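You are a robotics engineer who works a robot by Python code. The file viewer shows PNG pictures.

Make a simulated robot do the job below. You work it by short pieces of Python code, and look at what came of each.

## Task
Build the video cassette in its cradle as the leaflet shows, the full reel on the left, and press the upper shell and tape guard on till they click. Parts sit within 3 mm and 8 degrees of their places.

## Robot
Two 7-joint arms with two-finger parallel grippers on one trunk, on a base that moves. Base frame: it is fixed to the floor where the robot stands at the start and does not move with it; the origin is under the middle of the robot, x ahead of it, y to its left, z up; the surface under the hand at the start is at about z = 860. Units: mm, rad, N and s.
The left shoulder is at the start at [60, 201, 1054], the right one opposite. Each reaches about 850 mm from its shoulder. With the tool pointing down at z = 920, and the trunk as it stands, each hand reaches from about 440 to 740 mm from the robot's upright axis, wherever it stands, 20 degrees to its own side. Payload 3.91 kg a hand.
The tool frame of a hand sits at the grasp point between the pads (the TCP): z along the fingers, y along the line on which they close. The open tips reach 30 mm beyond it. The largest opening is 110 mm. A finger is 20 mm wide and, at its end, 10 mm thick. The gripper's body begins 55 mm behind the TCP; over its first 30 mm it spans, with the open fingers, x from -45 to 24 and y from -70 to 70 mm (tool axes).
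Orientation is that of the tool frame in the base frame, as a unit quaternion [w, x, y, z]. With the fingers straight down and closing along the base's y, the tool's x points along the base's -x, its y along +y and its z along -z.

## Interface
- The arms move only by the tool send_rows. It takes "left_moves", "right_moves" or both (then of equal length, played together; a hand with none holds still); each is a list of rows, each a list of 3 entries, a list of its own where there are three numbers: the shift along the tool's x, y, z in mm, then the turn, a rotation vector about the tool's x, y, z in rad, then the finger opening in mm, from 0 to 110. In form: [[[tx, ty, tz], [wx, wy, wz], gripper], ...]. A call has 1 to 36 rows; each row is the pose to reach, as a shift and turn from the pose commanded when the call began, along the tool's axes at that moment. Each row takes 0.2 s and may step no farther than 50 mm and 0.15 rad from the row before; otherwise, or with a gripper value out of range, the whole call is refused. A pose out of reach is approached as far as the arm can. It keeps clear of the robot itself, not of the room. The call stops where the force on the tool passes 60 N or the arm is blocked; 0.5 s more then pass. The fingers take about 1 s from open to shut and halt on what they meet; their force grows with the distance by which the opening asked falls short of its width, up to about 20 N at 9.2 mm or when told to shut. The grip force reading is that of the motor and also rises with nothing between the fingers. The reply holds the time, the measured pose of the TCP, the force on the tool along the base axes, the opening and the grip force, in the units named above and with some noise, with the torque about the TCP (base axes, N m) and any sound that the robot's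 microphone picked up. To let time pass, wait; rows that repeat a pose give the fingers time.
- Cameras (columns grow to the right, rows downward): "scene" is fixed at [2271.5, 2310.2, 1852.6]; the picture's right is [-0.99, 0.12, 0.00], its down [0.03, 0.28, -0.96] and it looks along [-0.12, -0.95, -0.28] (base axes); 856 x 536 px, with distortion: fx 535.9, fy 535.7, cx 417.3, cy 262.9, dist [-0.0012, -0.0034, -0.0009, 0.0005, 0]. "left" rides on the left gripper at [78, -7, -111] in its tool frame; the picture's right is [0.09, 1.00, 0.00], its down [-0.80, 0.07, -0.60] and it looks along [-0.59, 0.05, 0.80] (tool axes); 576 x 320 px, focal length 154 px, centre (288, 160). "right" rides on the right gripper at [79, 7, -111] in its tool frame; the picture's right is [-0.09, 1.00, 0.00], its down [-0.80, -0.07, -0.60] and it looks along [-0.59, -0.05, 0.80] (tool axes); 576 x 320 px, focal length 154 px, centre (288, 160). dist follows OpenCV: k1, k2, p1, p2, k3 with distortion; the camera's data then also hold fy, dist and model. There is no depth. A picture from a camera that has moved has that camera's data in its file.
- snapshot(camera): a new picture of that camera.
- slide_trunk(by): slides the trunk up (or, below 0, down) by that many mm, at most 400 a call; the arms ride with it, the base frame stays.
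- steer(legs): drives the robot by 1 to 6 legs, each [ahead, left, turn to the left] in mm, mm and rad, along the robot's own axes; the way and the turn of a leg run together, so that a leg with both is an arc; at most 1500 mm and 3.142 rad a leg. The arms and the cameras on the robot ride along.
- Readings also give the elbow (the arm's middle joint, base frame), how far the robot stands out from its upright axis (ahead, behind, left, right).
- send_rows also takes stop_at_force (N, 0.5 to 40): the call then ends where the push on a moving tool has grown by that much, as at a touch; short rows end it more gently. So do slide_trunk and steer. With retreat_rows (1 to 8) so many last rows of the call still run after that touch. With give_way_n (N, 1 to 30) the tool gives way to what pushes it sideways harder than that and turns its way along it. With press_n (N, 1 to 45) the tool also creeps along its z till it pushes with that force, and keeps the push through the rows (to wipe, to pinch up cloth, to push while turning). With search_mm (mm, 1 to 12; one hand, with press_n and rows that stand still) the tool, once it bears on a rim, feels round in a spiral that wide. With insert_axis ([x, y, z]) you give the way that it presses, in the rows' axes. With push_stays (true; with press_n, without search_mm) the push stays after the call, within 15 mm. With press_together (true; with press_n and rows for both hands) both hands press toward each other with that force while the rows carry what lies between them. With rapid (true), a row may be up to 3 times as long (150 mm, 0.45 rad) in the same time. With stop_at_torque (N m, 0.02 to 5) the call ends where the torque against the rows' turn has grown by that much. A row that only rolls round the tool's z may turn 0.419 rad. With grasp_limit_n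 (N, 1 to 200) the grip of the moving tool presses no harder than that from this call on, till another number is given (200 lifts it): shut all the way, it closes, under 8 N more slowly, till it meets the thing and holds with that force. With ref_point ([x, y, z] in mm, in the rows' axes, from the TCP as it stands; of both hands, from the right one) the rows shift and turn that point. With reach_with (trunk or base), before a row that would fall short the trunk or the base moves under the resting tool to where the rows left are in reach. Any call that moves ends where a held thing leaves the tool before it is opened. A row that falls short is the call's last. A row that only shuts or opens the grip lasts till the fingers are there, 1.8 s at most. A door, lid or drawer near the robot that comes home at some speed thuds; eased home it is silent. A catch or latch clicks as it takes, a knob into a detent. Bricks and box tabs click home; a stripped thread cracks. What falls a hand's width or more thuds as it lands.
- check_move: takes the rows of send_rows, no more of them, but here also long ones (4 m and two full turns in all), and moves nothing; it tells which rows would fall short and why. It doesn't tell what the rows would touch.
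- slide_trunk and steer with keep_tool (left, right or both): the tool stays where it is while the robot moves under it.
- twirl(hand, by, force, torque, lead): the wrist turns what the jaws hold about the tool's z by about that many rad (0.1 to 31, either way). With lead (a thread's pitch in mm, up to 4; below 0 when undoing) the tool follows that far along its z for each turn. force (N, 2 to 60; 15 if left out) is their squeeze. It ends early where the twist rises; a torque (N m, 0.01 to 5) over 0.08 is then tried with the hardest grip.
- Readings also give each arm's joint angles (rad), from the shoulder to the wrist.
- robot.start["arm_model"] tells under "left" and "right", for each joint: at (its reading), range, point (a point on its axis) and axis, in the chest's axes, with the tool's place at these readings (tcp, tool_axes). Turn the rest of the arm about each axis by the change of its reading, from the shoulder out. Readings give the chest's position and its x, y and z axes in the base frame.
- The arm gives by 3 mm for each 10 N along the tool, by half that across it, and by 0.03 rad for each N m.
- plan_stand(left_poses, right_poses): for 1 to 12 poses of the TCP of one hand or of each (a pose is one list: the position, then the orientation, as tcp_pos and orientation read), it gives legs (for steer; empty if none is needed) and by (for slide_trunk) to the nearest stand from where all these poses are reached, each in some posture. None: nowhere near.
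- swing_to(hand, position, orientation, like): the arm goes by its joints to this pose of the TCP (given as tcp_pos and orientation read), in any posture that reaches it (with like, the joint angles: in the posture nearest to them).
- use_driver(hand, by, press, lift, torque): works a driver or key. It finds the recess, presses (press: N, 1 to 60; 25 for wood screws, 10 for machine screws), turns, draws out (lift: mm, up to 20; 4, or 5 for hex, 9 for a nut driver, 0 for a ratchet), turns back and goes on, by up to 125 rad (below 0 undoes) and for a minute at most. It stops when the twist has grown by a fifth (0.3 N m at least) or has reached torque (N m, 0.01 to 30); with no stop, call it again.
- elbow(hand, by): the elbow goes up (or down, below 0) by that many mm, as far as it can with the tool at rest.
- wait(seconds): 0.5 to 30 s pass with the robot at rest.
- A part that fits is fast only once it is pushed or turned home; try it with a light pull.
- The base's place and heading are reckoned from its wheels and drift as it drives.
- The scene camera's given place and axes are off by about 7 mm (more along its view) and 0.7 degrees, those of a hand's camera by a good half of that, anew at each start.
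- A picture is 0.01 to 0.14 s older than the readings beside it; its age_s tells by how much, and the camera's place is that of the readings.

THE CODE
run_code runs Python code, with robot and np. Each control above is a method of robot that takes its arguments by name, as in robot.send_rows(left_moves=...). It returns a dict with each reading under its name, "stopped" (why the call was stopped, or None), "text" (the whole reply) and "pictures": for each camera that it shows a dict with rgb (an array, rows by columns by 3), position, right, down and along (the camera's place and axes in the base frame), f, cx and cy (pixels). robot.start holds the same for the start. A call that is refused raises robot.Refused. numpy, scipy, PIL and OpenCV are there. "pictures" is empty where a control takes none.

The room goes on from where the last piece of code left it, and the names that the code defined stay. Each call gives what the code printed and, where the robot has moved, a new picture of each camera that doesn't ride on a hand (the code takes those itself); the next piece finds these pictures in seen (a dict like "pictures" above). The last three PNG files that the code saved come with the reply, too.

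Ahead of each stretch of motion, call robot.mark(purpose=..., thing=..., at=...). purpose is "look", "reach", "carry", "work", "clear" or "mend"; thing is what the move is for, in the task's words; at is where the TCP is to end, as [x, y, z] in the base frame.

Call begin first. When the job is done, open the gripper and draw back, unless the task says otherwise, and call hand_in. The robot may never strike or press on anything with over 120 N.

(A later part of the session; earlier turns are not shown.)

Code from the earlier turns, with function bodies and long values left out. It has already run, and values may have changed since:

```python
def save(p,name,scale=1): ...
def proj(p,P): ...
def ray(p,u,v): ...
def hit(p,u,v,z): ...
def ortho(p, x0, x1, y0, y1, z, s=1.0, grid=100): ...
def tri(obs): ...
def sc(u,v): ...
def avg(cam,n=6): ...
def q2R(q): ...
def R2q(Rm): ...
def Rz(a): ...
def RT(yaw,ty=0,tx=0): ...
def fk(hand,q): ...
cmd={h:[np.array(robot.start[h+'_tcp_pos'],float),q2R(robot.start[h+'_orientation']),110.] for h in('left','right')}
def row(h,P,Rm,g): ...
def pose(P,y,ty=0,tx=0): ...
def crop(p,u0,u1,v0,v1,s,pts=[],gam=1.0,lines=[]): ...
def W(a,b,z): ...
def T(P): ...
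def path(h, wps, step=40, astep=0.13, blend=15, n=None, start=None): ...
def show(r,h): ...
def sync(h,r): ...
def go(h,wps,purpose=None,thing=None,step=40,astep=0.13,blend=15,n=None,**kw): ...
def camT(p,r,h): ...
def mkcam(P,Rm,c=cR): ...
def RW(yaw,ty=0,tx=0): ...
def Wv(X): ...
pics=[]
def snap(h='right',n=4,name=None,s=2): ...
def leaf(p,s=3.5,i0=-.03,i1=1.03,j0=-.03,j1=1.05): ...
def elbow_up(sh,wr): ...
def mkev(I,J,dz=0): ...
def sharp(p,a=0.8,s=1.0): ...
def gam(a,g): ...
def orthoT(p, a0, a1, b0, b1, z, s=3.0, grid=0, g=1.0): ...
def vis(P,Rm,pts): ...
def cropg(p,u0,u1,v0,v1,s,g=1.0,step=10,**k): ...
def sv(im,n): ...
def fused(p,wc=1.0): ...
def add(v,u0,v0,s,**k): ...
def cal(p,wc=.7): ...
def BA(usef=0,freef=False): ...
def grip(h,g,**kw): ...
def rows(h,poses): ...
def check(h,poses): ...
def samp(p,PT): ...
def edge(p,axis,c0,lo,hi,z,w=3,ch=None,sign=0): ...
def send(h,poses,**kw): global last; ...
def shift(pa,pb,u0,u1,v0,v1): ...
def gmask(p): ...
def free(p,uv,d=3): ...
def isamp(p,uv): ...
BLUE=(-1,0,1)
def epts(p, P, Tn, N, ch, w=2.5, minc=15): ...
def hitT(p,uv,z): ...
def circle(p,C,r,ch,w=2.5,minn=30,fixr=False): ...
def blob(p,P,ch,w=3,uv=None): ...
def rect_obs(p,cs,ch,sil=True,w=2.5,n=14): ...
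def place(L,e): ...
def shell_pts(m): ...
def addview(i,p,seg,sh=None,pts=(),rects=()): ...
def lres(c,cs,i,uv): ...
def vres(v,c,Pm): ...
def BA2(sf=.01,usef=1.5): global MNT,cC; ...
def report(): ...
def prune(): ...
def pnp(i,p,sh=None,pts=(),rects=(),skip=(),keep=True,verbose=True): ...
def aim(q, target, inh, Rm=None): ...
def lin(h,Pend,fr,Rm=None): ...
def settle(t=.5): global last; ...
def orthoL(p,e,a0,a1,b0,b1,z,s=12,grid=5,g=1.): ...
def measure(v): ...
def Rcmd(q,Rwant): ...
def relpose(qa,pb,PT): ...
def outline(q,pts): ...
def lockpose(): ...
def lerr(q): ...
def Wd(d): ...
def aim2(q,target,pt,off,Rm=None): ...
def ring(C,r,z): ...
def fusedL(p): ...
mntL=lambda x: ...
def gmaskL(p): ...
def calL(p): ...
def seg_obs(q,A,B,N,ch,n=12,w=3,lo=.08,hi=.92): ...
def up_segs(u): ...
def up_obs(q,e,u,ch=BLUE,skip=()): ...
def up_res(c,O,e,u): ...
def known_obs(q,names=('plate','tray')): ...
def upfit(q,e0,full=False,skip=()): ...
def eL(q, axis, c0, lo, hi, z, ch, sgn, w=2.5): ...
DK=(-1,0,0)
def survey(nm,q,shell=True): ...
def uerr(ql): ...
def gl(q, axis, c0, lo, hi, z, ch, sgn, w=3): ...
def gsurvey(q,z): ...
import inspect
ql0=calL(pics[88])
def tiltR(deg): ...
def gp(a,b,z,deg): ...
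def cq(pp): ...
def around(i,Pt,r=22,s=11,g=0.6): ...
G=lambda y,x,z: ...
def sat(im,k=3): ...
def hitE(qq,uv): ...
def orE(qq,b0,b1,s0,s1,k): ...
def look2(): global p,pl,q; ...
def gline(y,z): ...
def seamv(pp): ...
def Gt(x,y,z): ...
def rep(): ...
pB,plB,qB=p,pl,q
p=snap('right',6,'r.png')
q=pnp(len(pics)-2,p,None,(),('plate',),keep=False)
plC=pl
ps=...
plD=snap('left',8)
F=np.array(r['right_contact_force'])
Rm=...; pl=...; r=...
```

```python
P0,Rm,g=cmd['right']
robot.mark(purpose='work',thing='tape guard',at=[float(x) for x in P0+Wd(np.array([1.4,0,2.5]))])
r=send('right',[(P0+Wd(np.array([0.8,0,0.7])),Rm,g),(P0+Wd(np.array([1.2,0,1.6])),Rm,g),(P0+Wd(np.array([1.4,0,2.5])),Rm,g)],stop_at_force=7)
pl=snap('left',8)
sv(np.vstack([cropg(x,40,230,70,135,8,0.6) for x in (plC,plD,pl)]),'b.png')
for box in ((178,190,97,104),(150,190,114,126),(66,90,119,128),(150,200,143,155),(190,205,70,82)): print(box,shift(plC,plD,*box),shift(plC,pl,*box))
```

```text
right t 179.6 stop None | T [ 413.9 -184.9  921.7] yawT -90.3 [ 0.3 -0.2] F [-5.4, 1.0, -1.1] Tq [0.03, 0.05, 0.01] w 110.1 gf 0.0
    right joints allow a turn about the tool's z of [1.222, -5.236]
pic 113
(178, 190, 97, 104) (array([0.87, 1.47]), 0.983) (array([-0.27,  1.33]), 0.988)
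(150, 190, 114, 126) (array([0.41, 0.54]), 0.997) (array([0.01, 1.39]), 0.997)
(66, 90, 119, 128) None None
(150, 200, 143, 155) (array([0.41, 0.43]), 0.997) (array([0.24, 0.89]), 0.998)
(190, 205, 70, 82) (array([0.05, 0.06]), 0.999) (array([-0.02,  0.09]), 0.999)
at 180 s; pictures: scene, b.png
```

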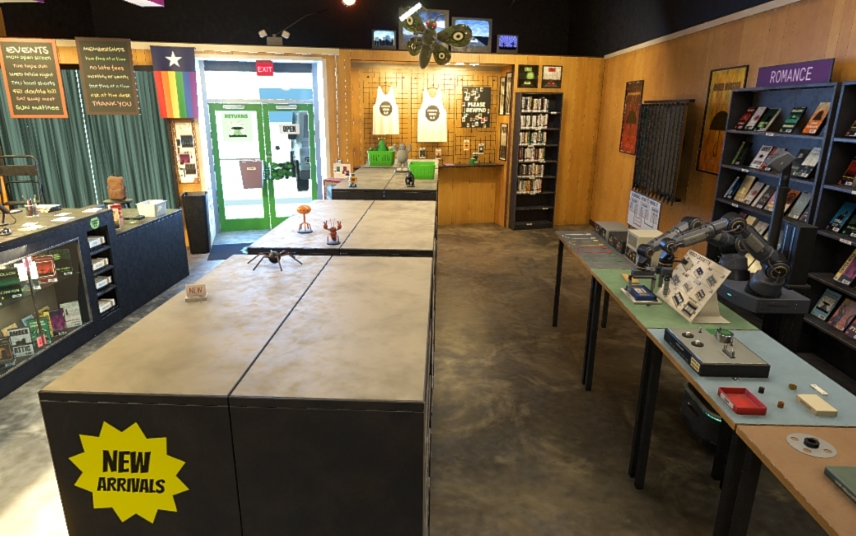

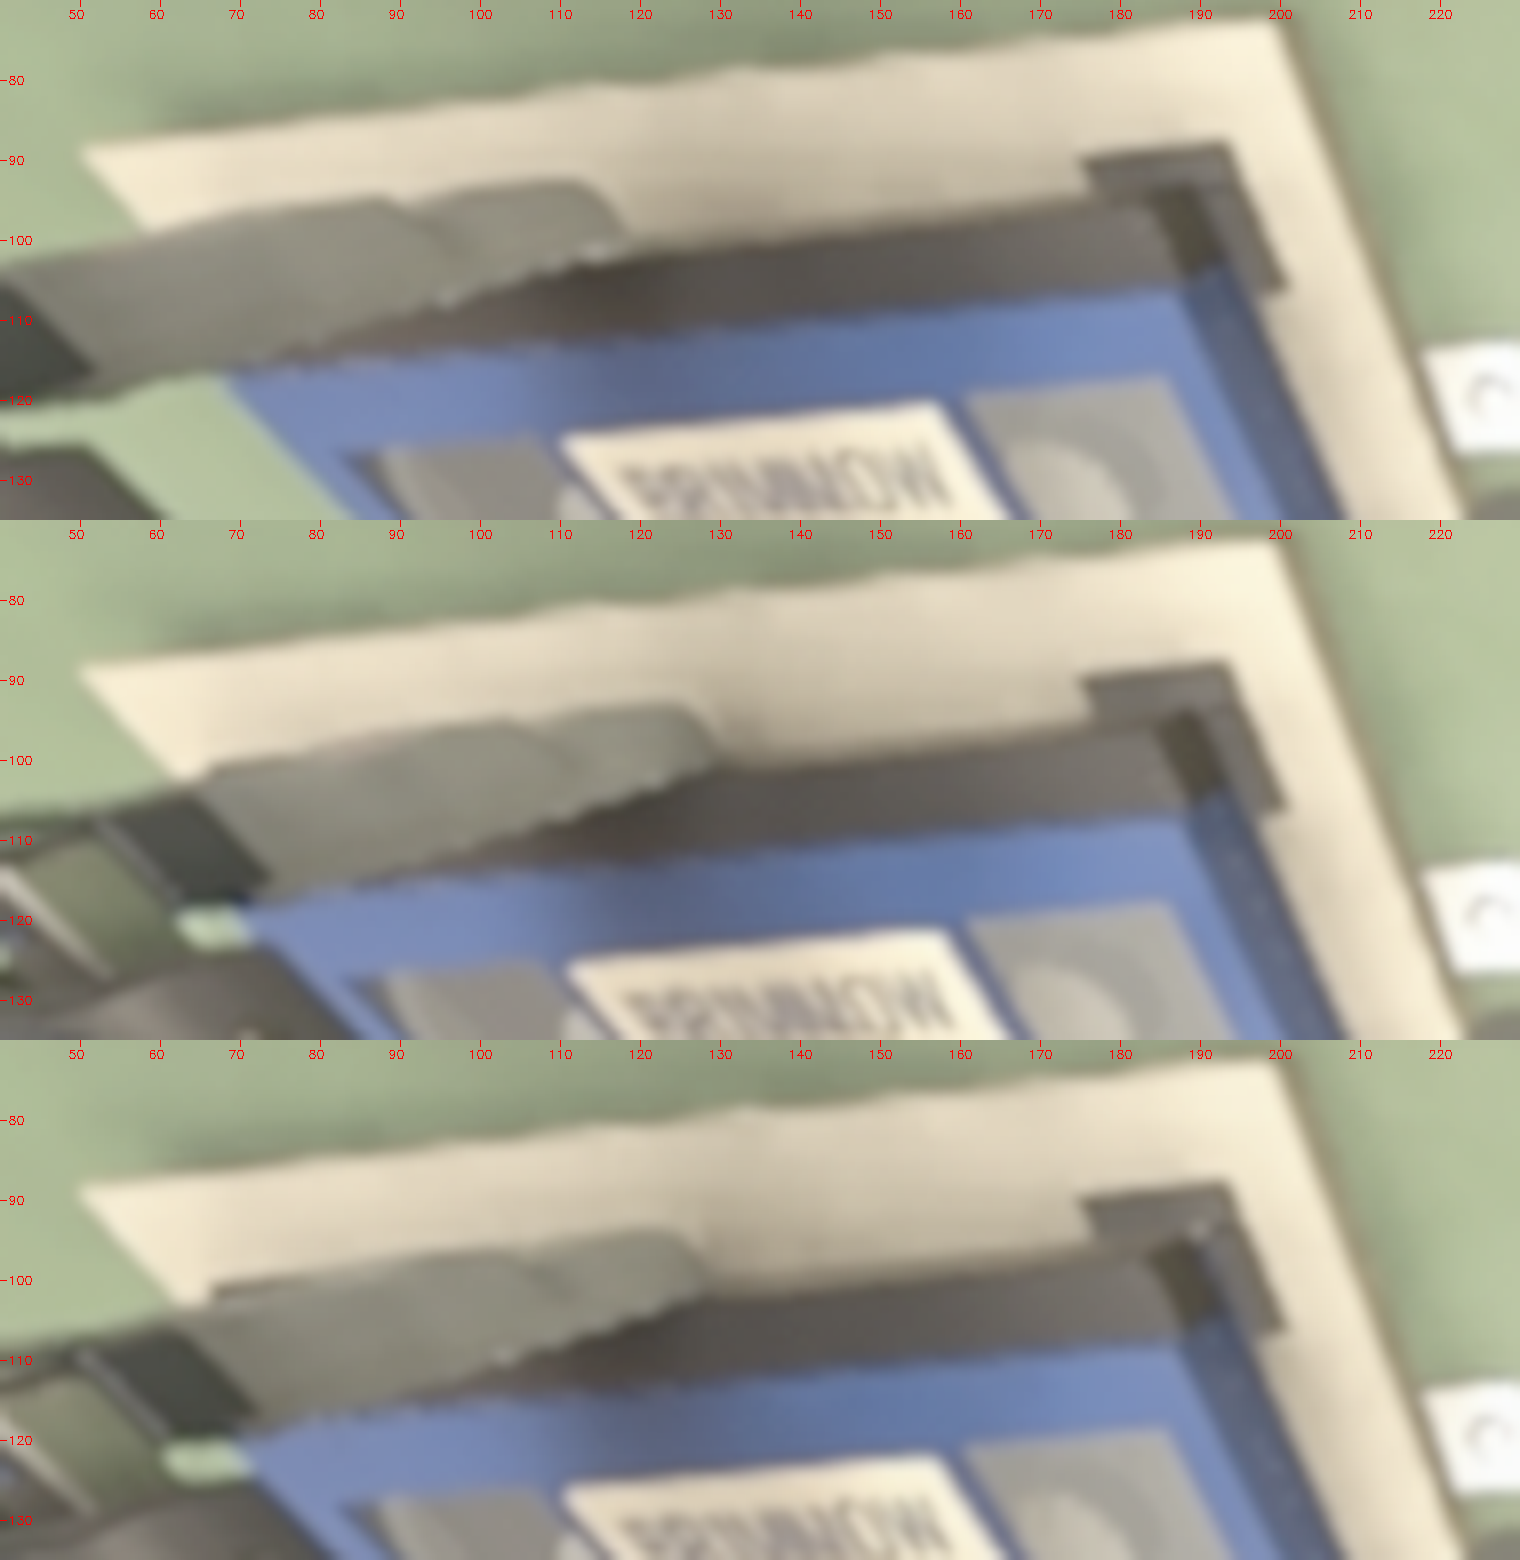

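```python
P0,Rm,g=cmd['right']
robot.mark(purpose='clear',thing='tape guard',at=[float(x) for x in W(410,-240,1040)])
ps=[(W(a,b,z),Rm,110.0) for a,b,z in ((415.6,-185.8,921.2),(414.5,-185.8,920),(412.5,-185.8,920),(411,-185.8,921),(410.5,-185.8,926),(410.5,-185.8,936),(410.4,-188,953),(410.3,-200,978),(410.2,-216,1004),(410.1,-232,1028),(410,-240,1040))]
assert check('right',ps)
r=send('right',ps)
p=snap('right',10,'r.png');pl=snap('left',12)
q=cal(p,0);ql=calL(pl)
print('L');e1=upfit(ql,[412.3,-186.7,897.3,-0.17],skip=('back',));e0_=upfit(ql0,[412.3,-186.7,897.3,-0.17],skip=('back',))
print('R');e2=upfit(q,[412.3,-186.7,897.3,-0.17],skip=('back',))
for box in ((150,190,114,126),(150,200,143,155),(100,130,148,168),(190,205,70,82)): print(box,shift(pics[88],pl,*box))
sv(np.vstack([cropg(x,40,230,70,175,8,0.6) for x in (pics[88],pl)]),'a.png')
sv(orthoT(ql,345,475,-290,-80,897.3,6,10,0.7),'b.png')
```

```text
right t 182.1 stop None | T [ 410.4 -239.1 1038.5] yawT -90.4 [-0.1 -0.3] F [-0.3, -0.4, 0.1] Tq [-0.02, 0.03, -0.02] w 110.1 gf 0.0
    right joints allow a turn about the tool's z of [1.222, -5.236]
pic 114
pic 115
L
up [ 413.19 -188.04  897.66   -0.53] [('front', 10), ('endm', 12), ('Lf', 12), ('Lb', 12), ('Lp', 12), ('Lm', 12)] rms 0.69
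up [ 412.98 -187.74  897.07   -0.63] [('front', 10), ('endm', 12), ('Lf', 12), ('Lb', 12), ('Lp', 12), ('Lm', 12)] rms 0.69
R
up [ 411.4  -187.31  894.62   -0.29] [('front', 10), ('endm', 12), ('Lf', 12), ('Lb', 12), ('Lp', 12), ('Lm', 12)] rms 0.56
(150, 190, 114, 126) (array([0.02, 0.02]), 0.998)
(150, 200, 143, 155) (array([-0.04,  0.01]), 1.0)
(100, 130, 148, 168) (array([-0.38,  0.12]), 0.99)
(190, 205, 70, 82) (array([ 0.07, -0.02]), 0.999)
at 182 s; pictures: scene, r.png, a.png, b.png
```

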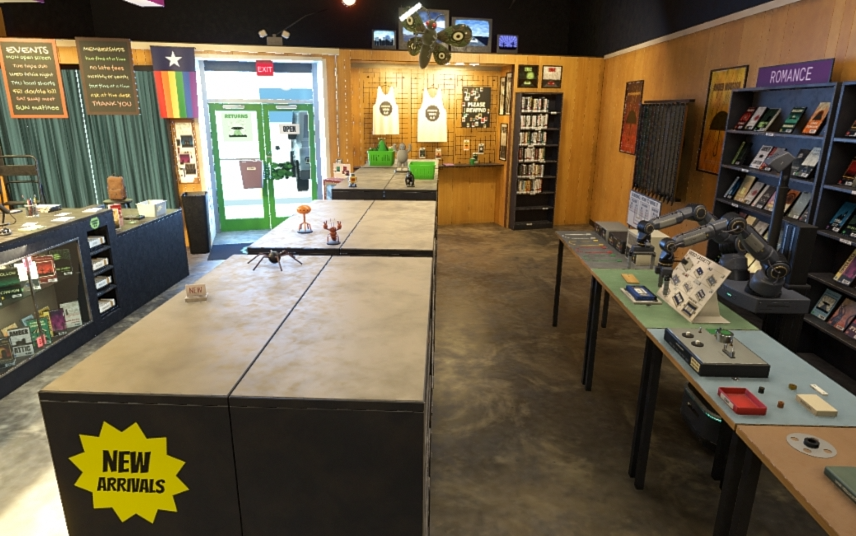

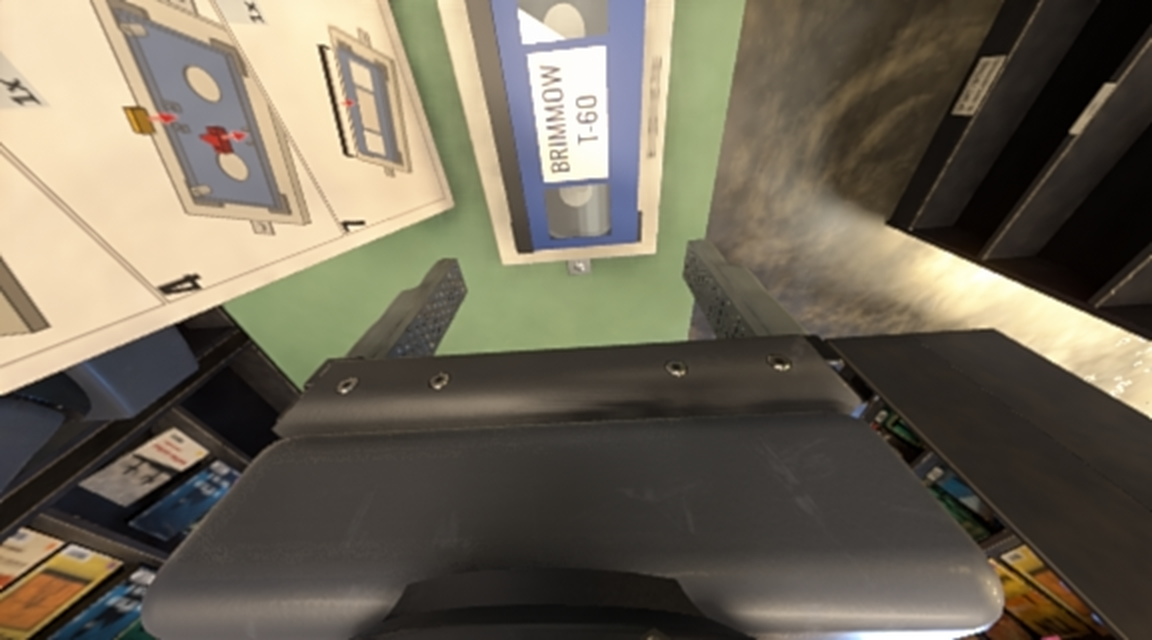

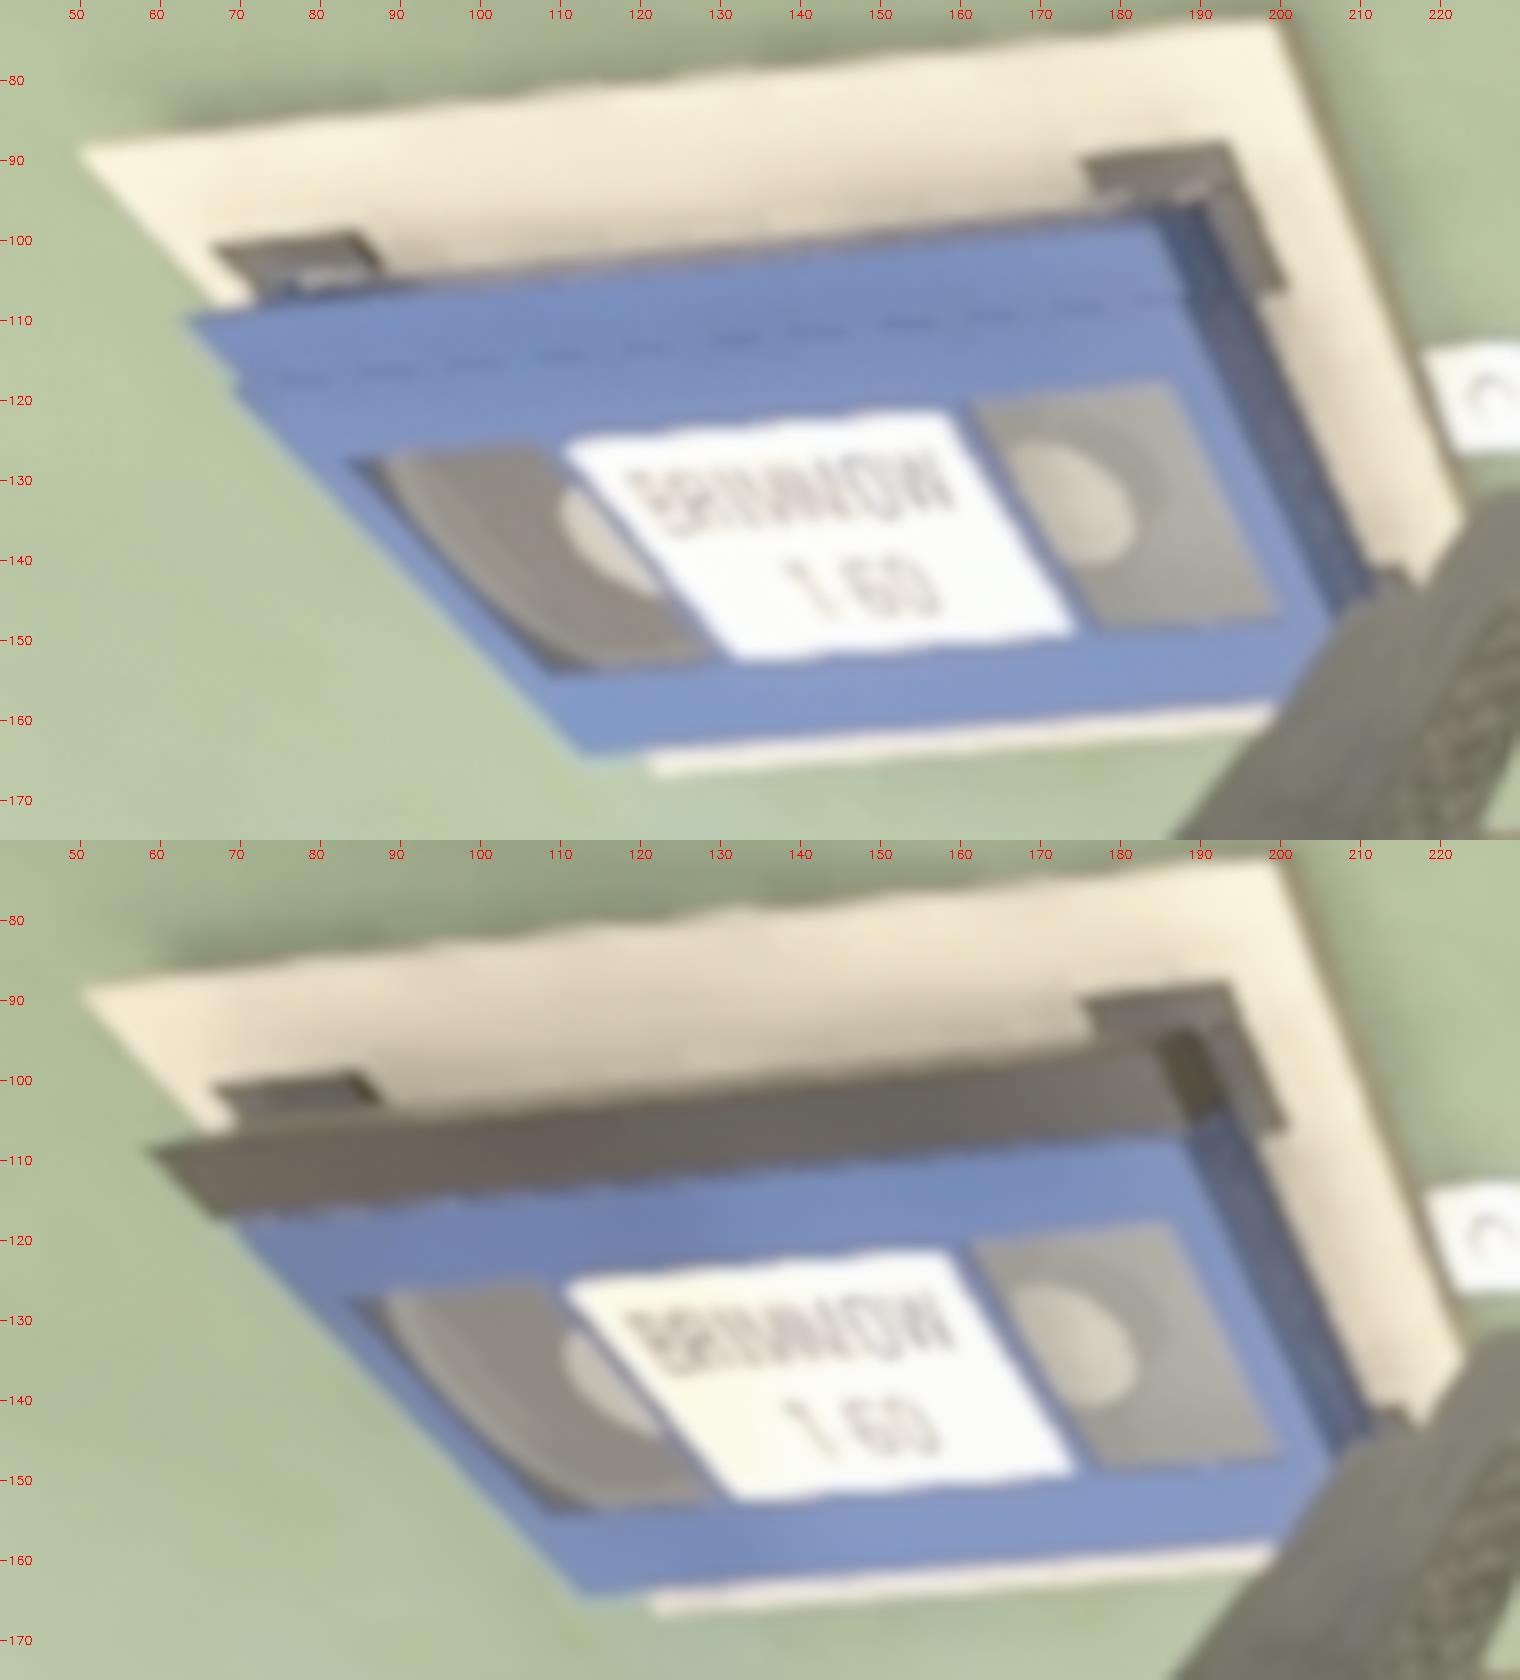

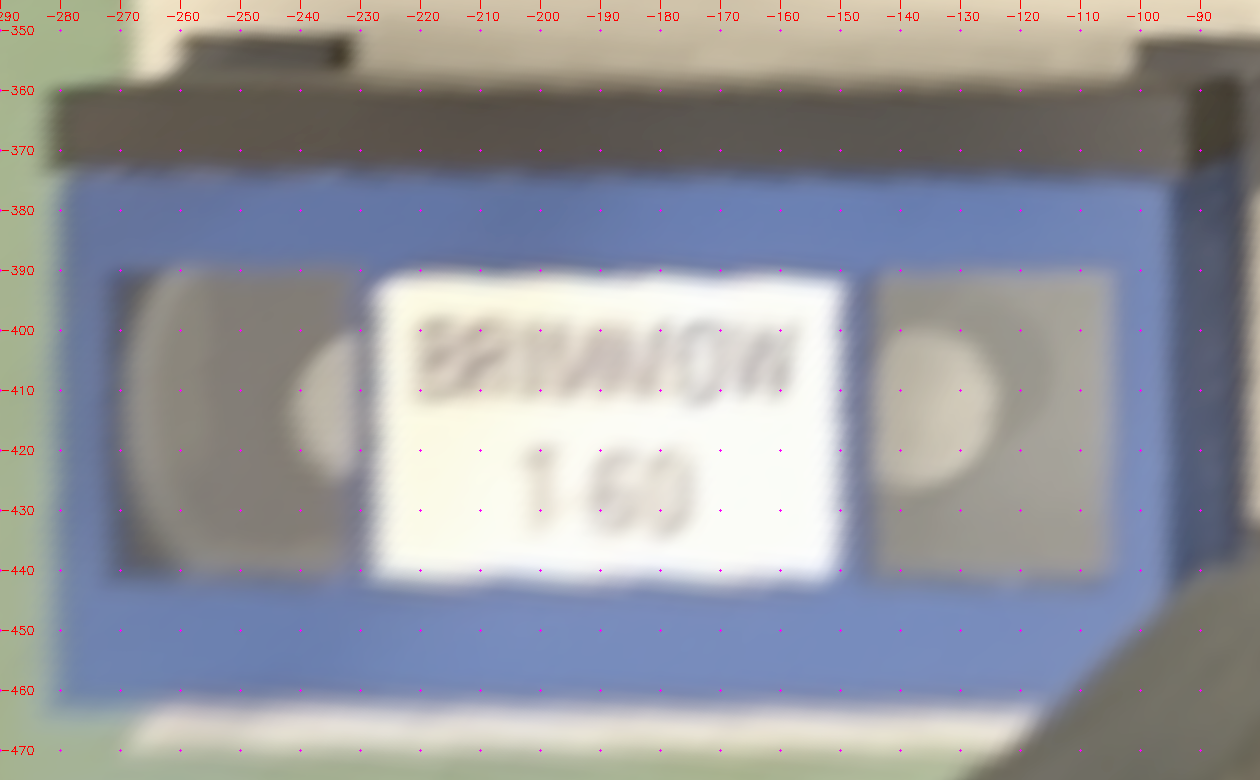

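Request:
hand_in()

```text
Handed in.
```

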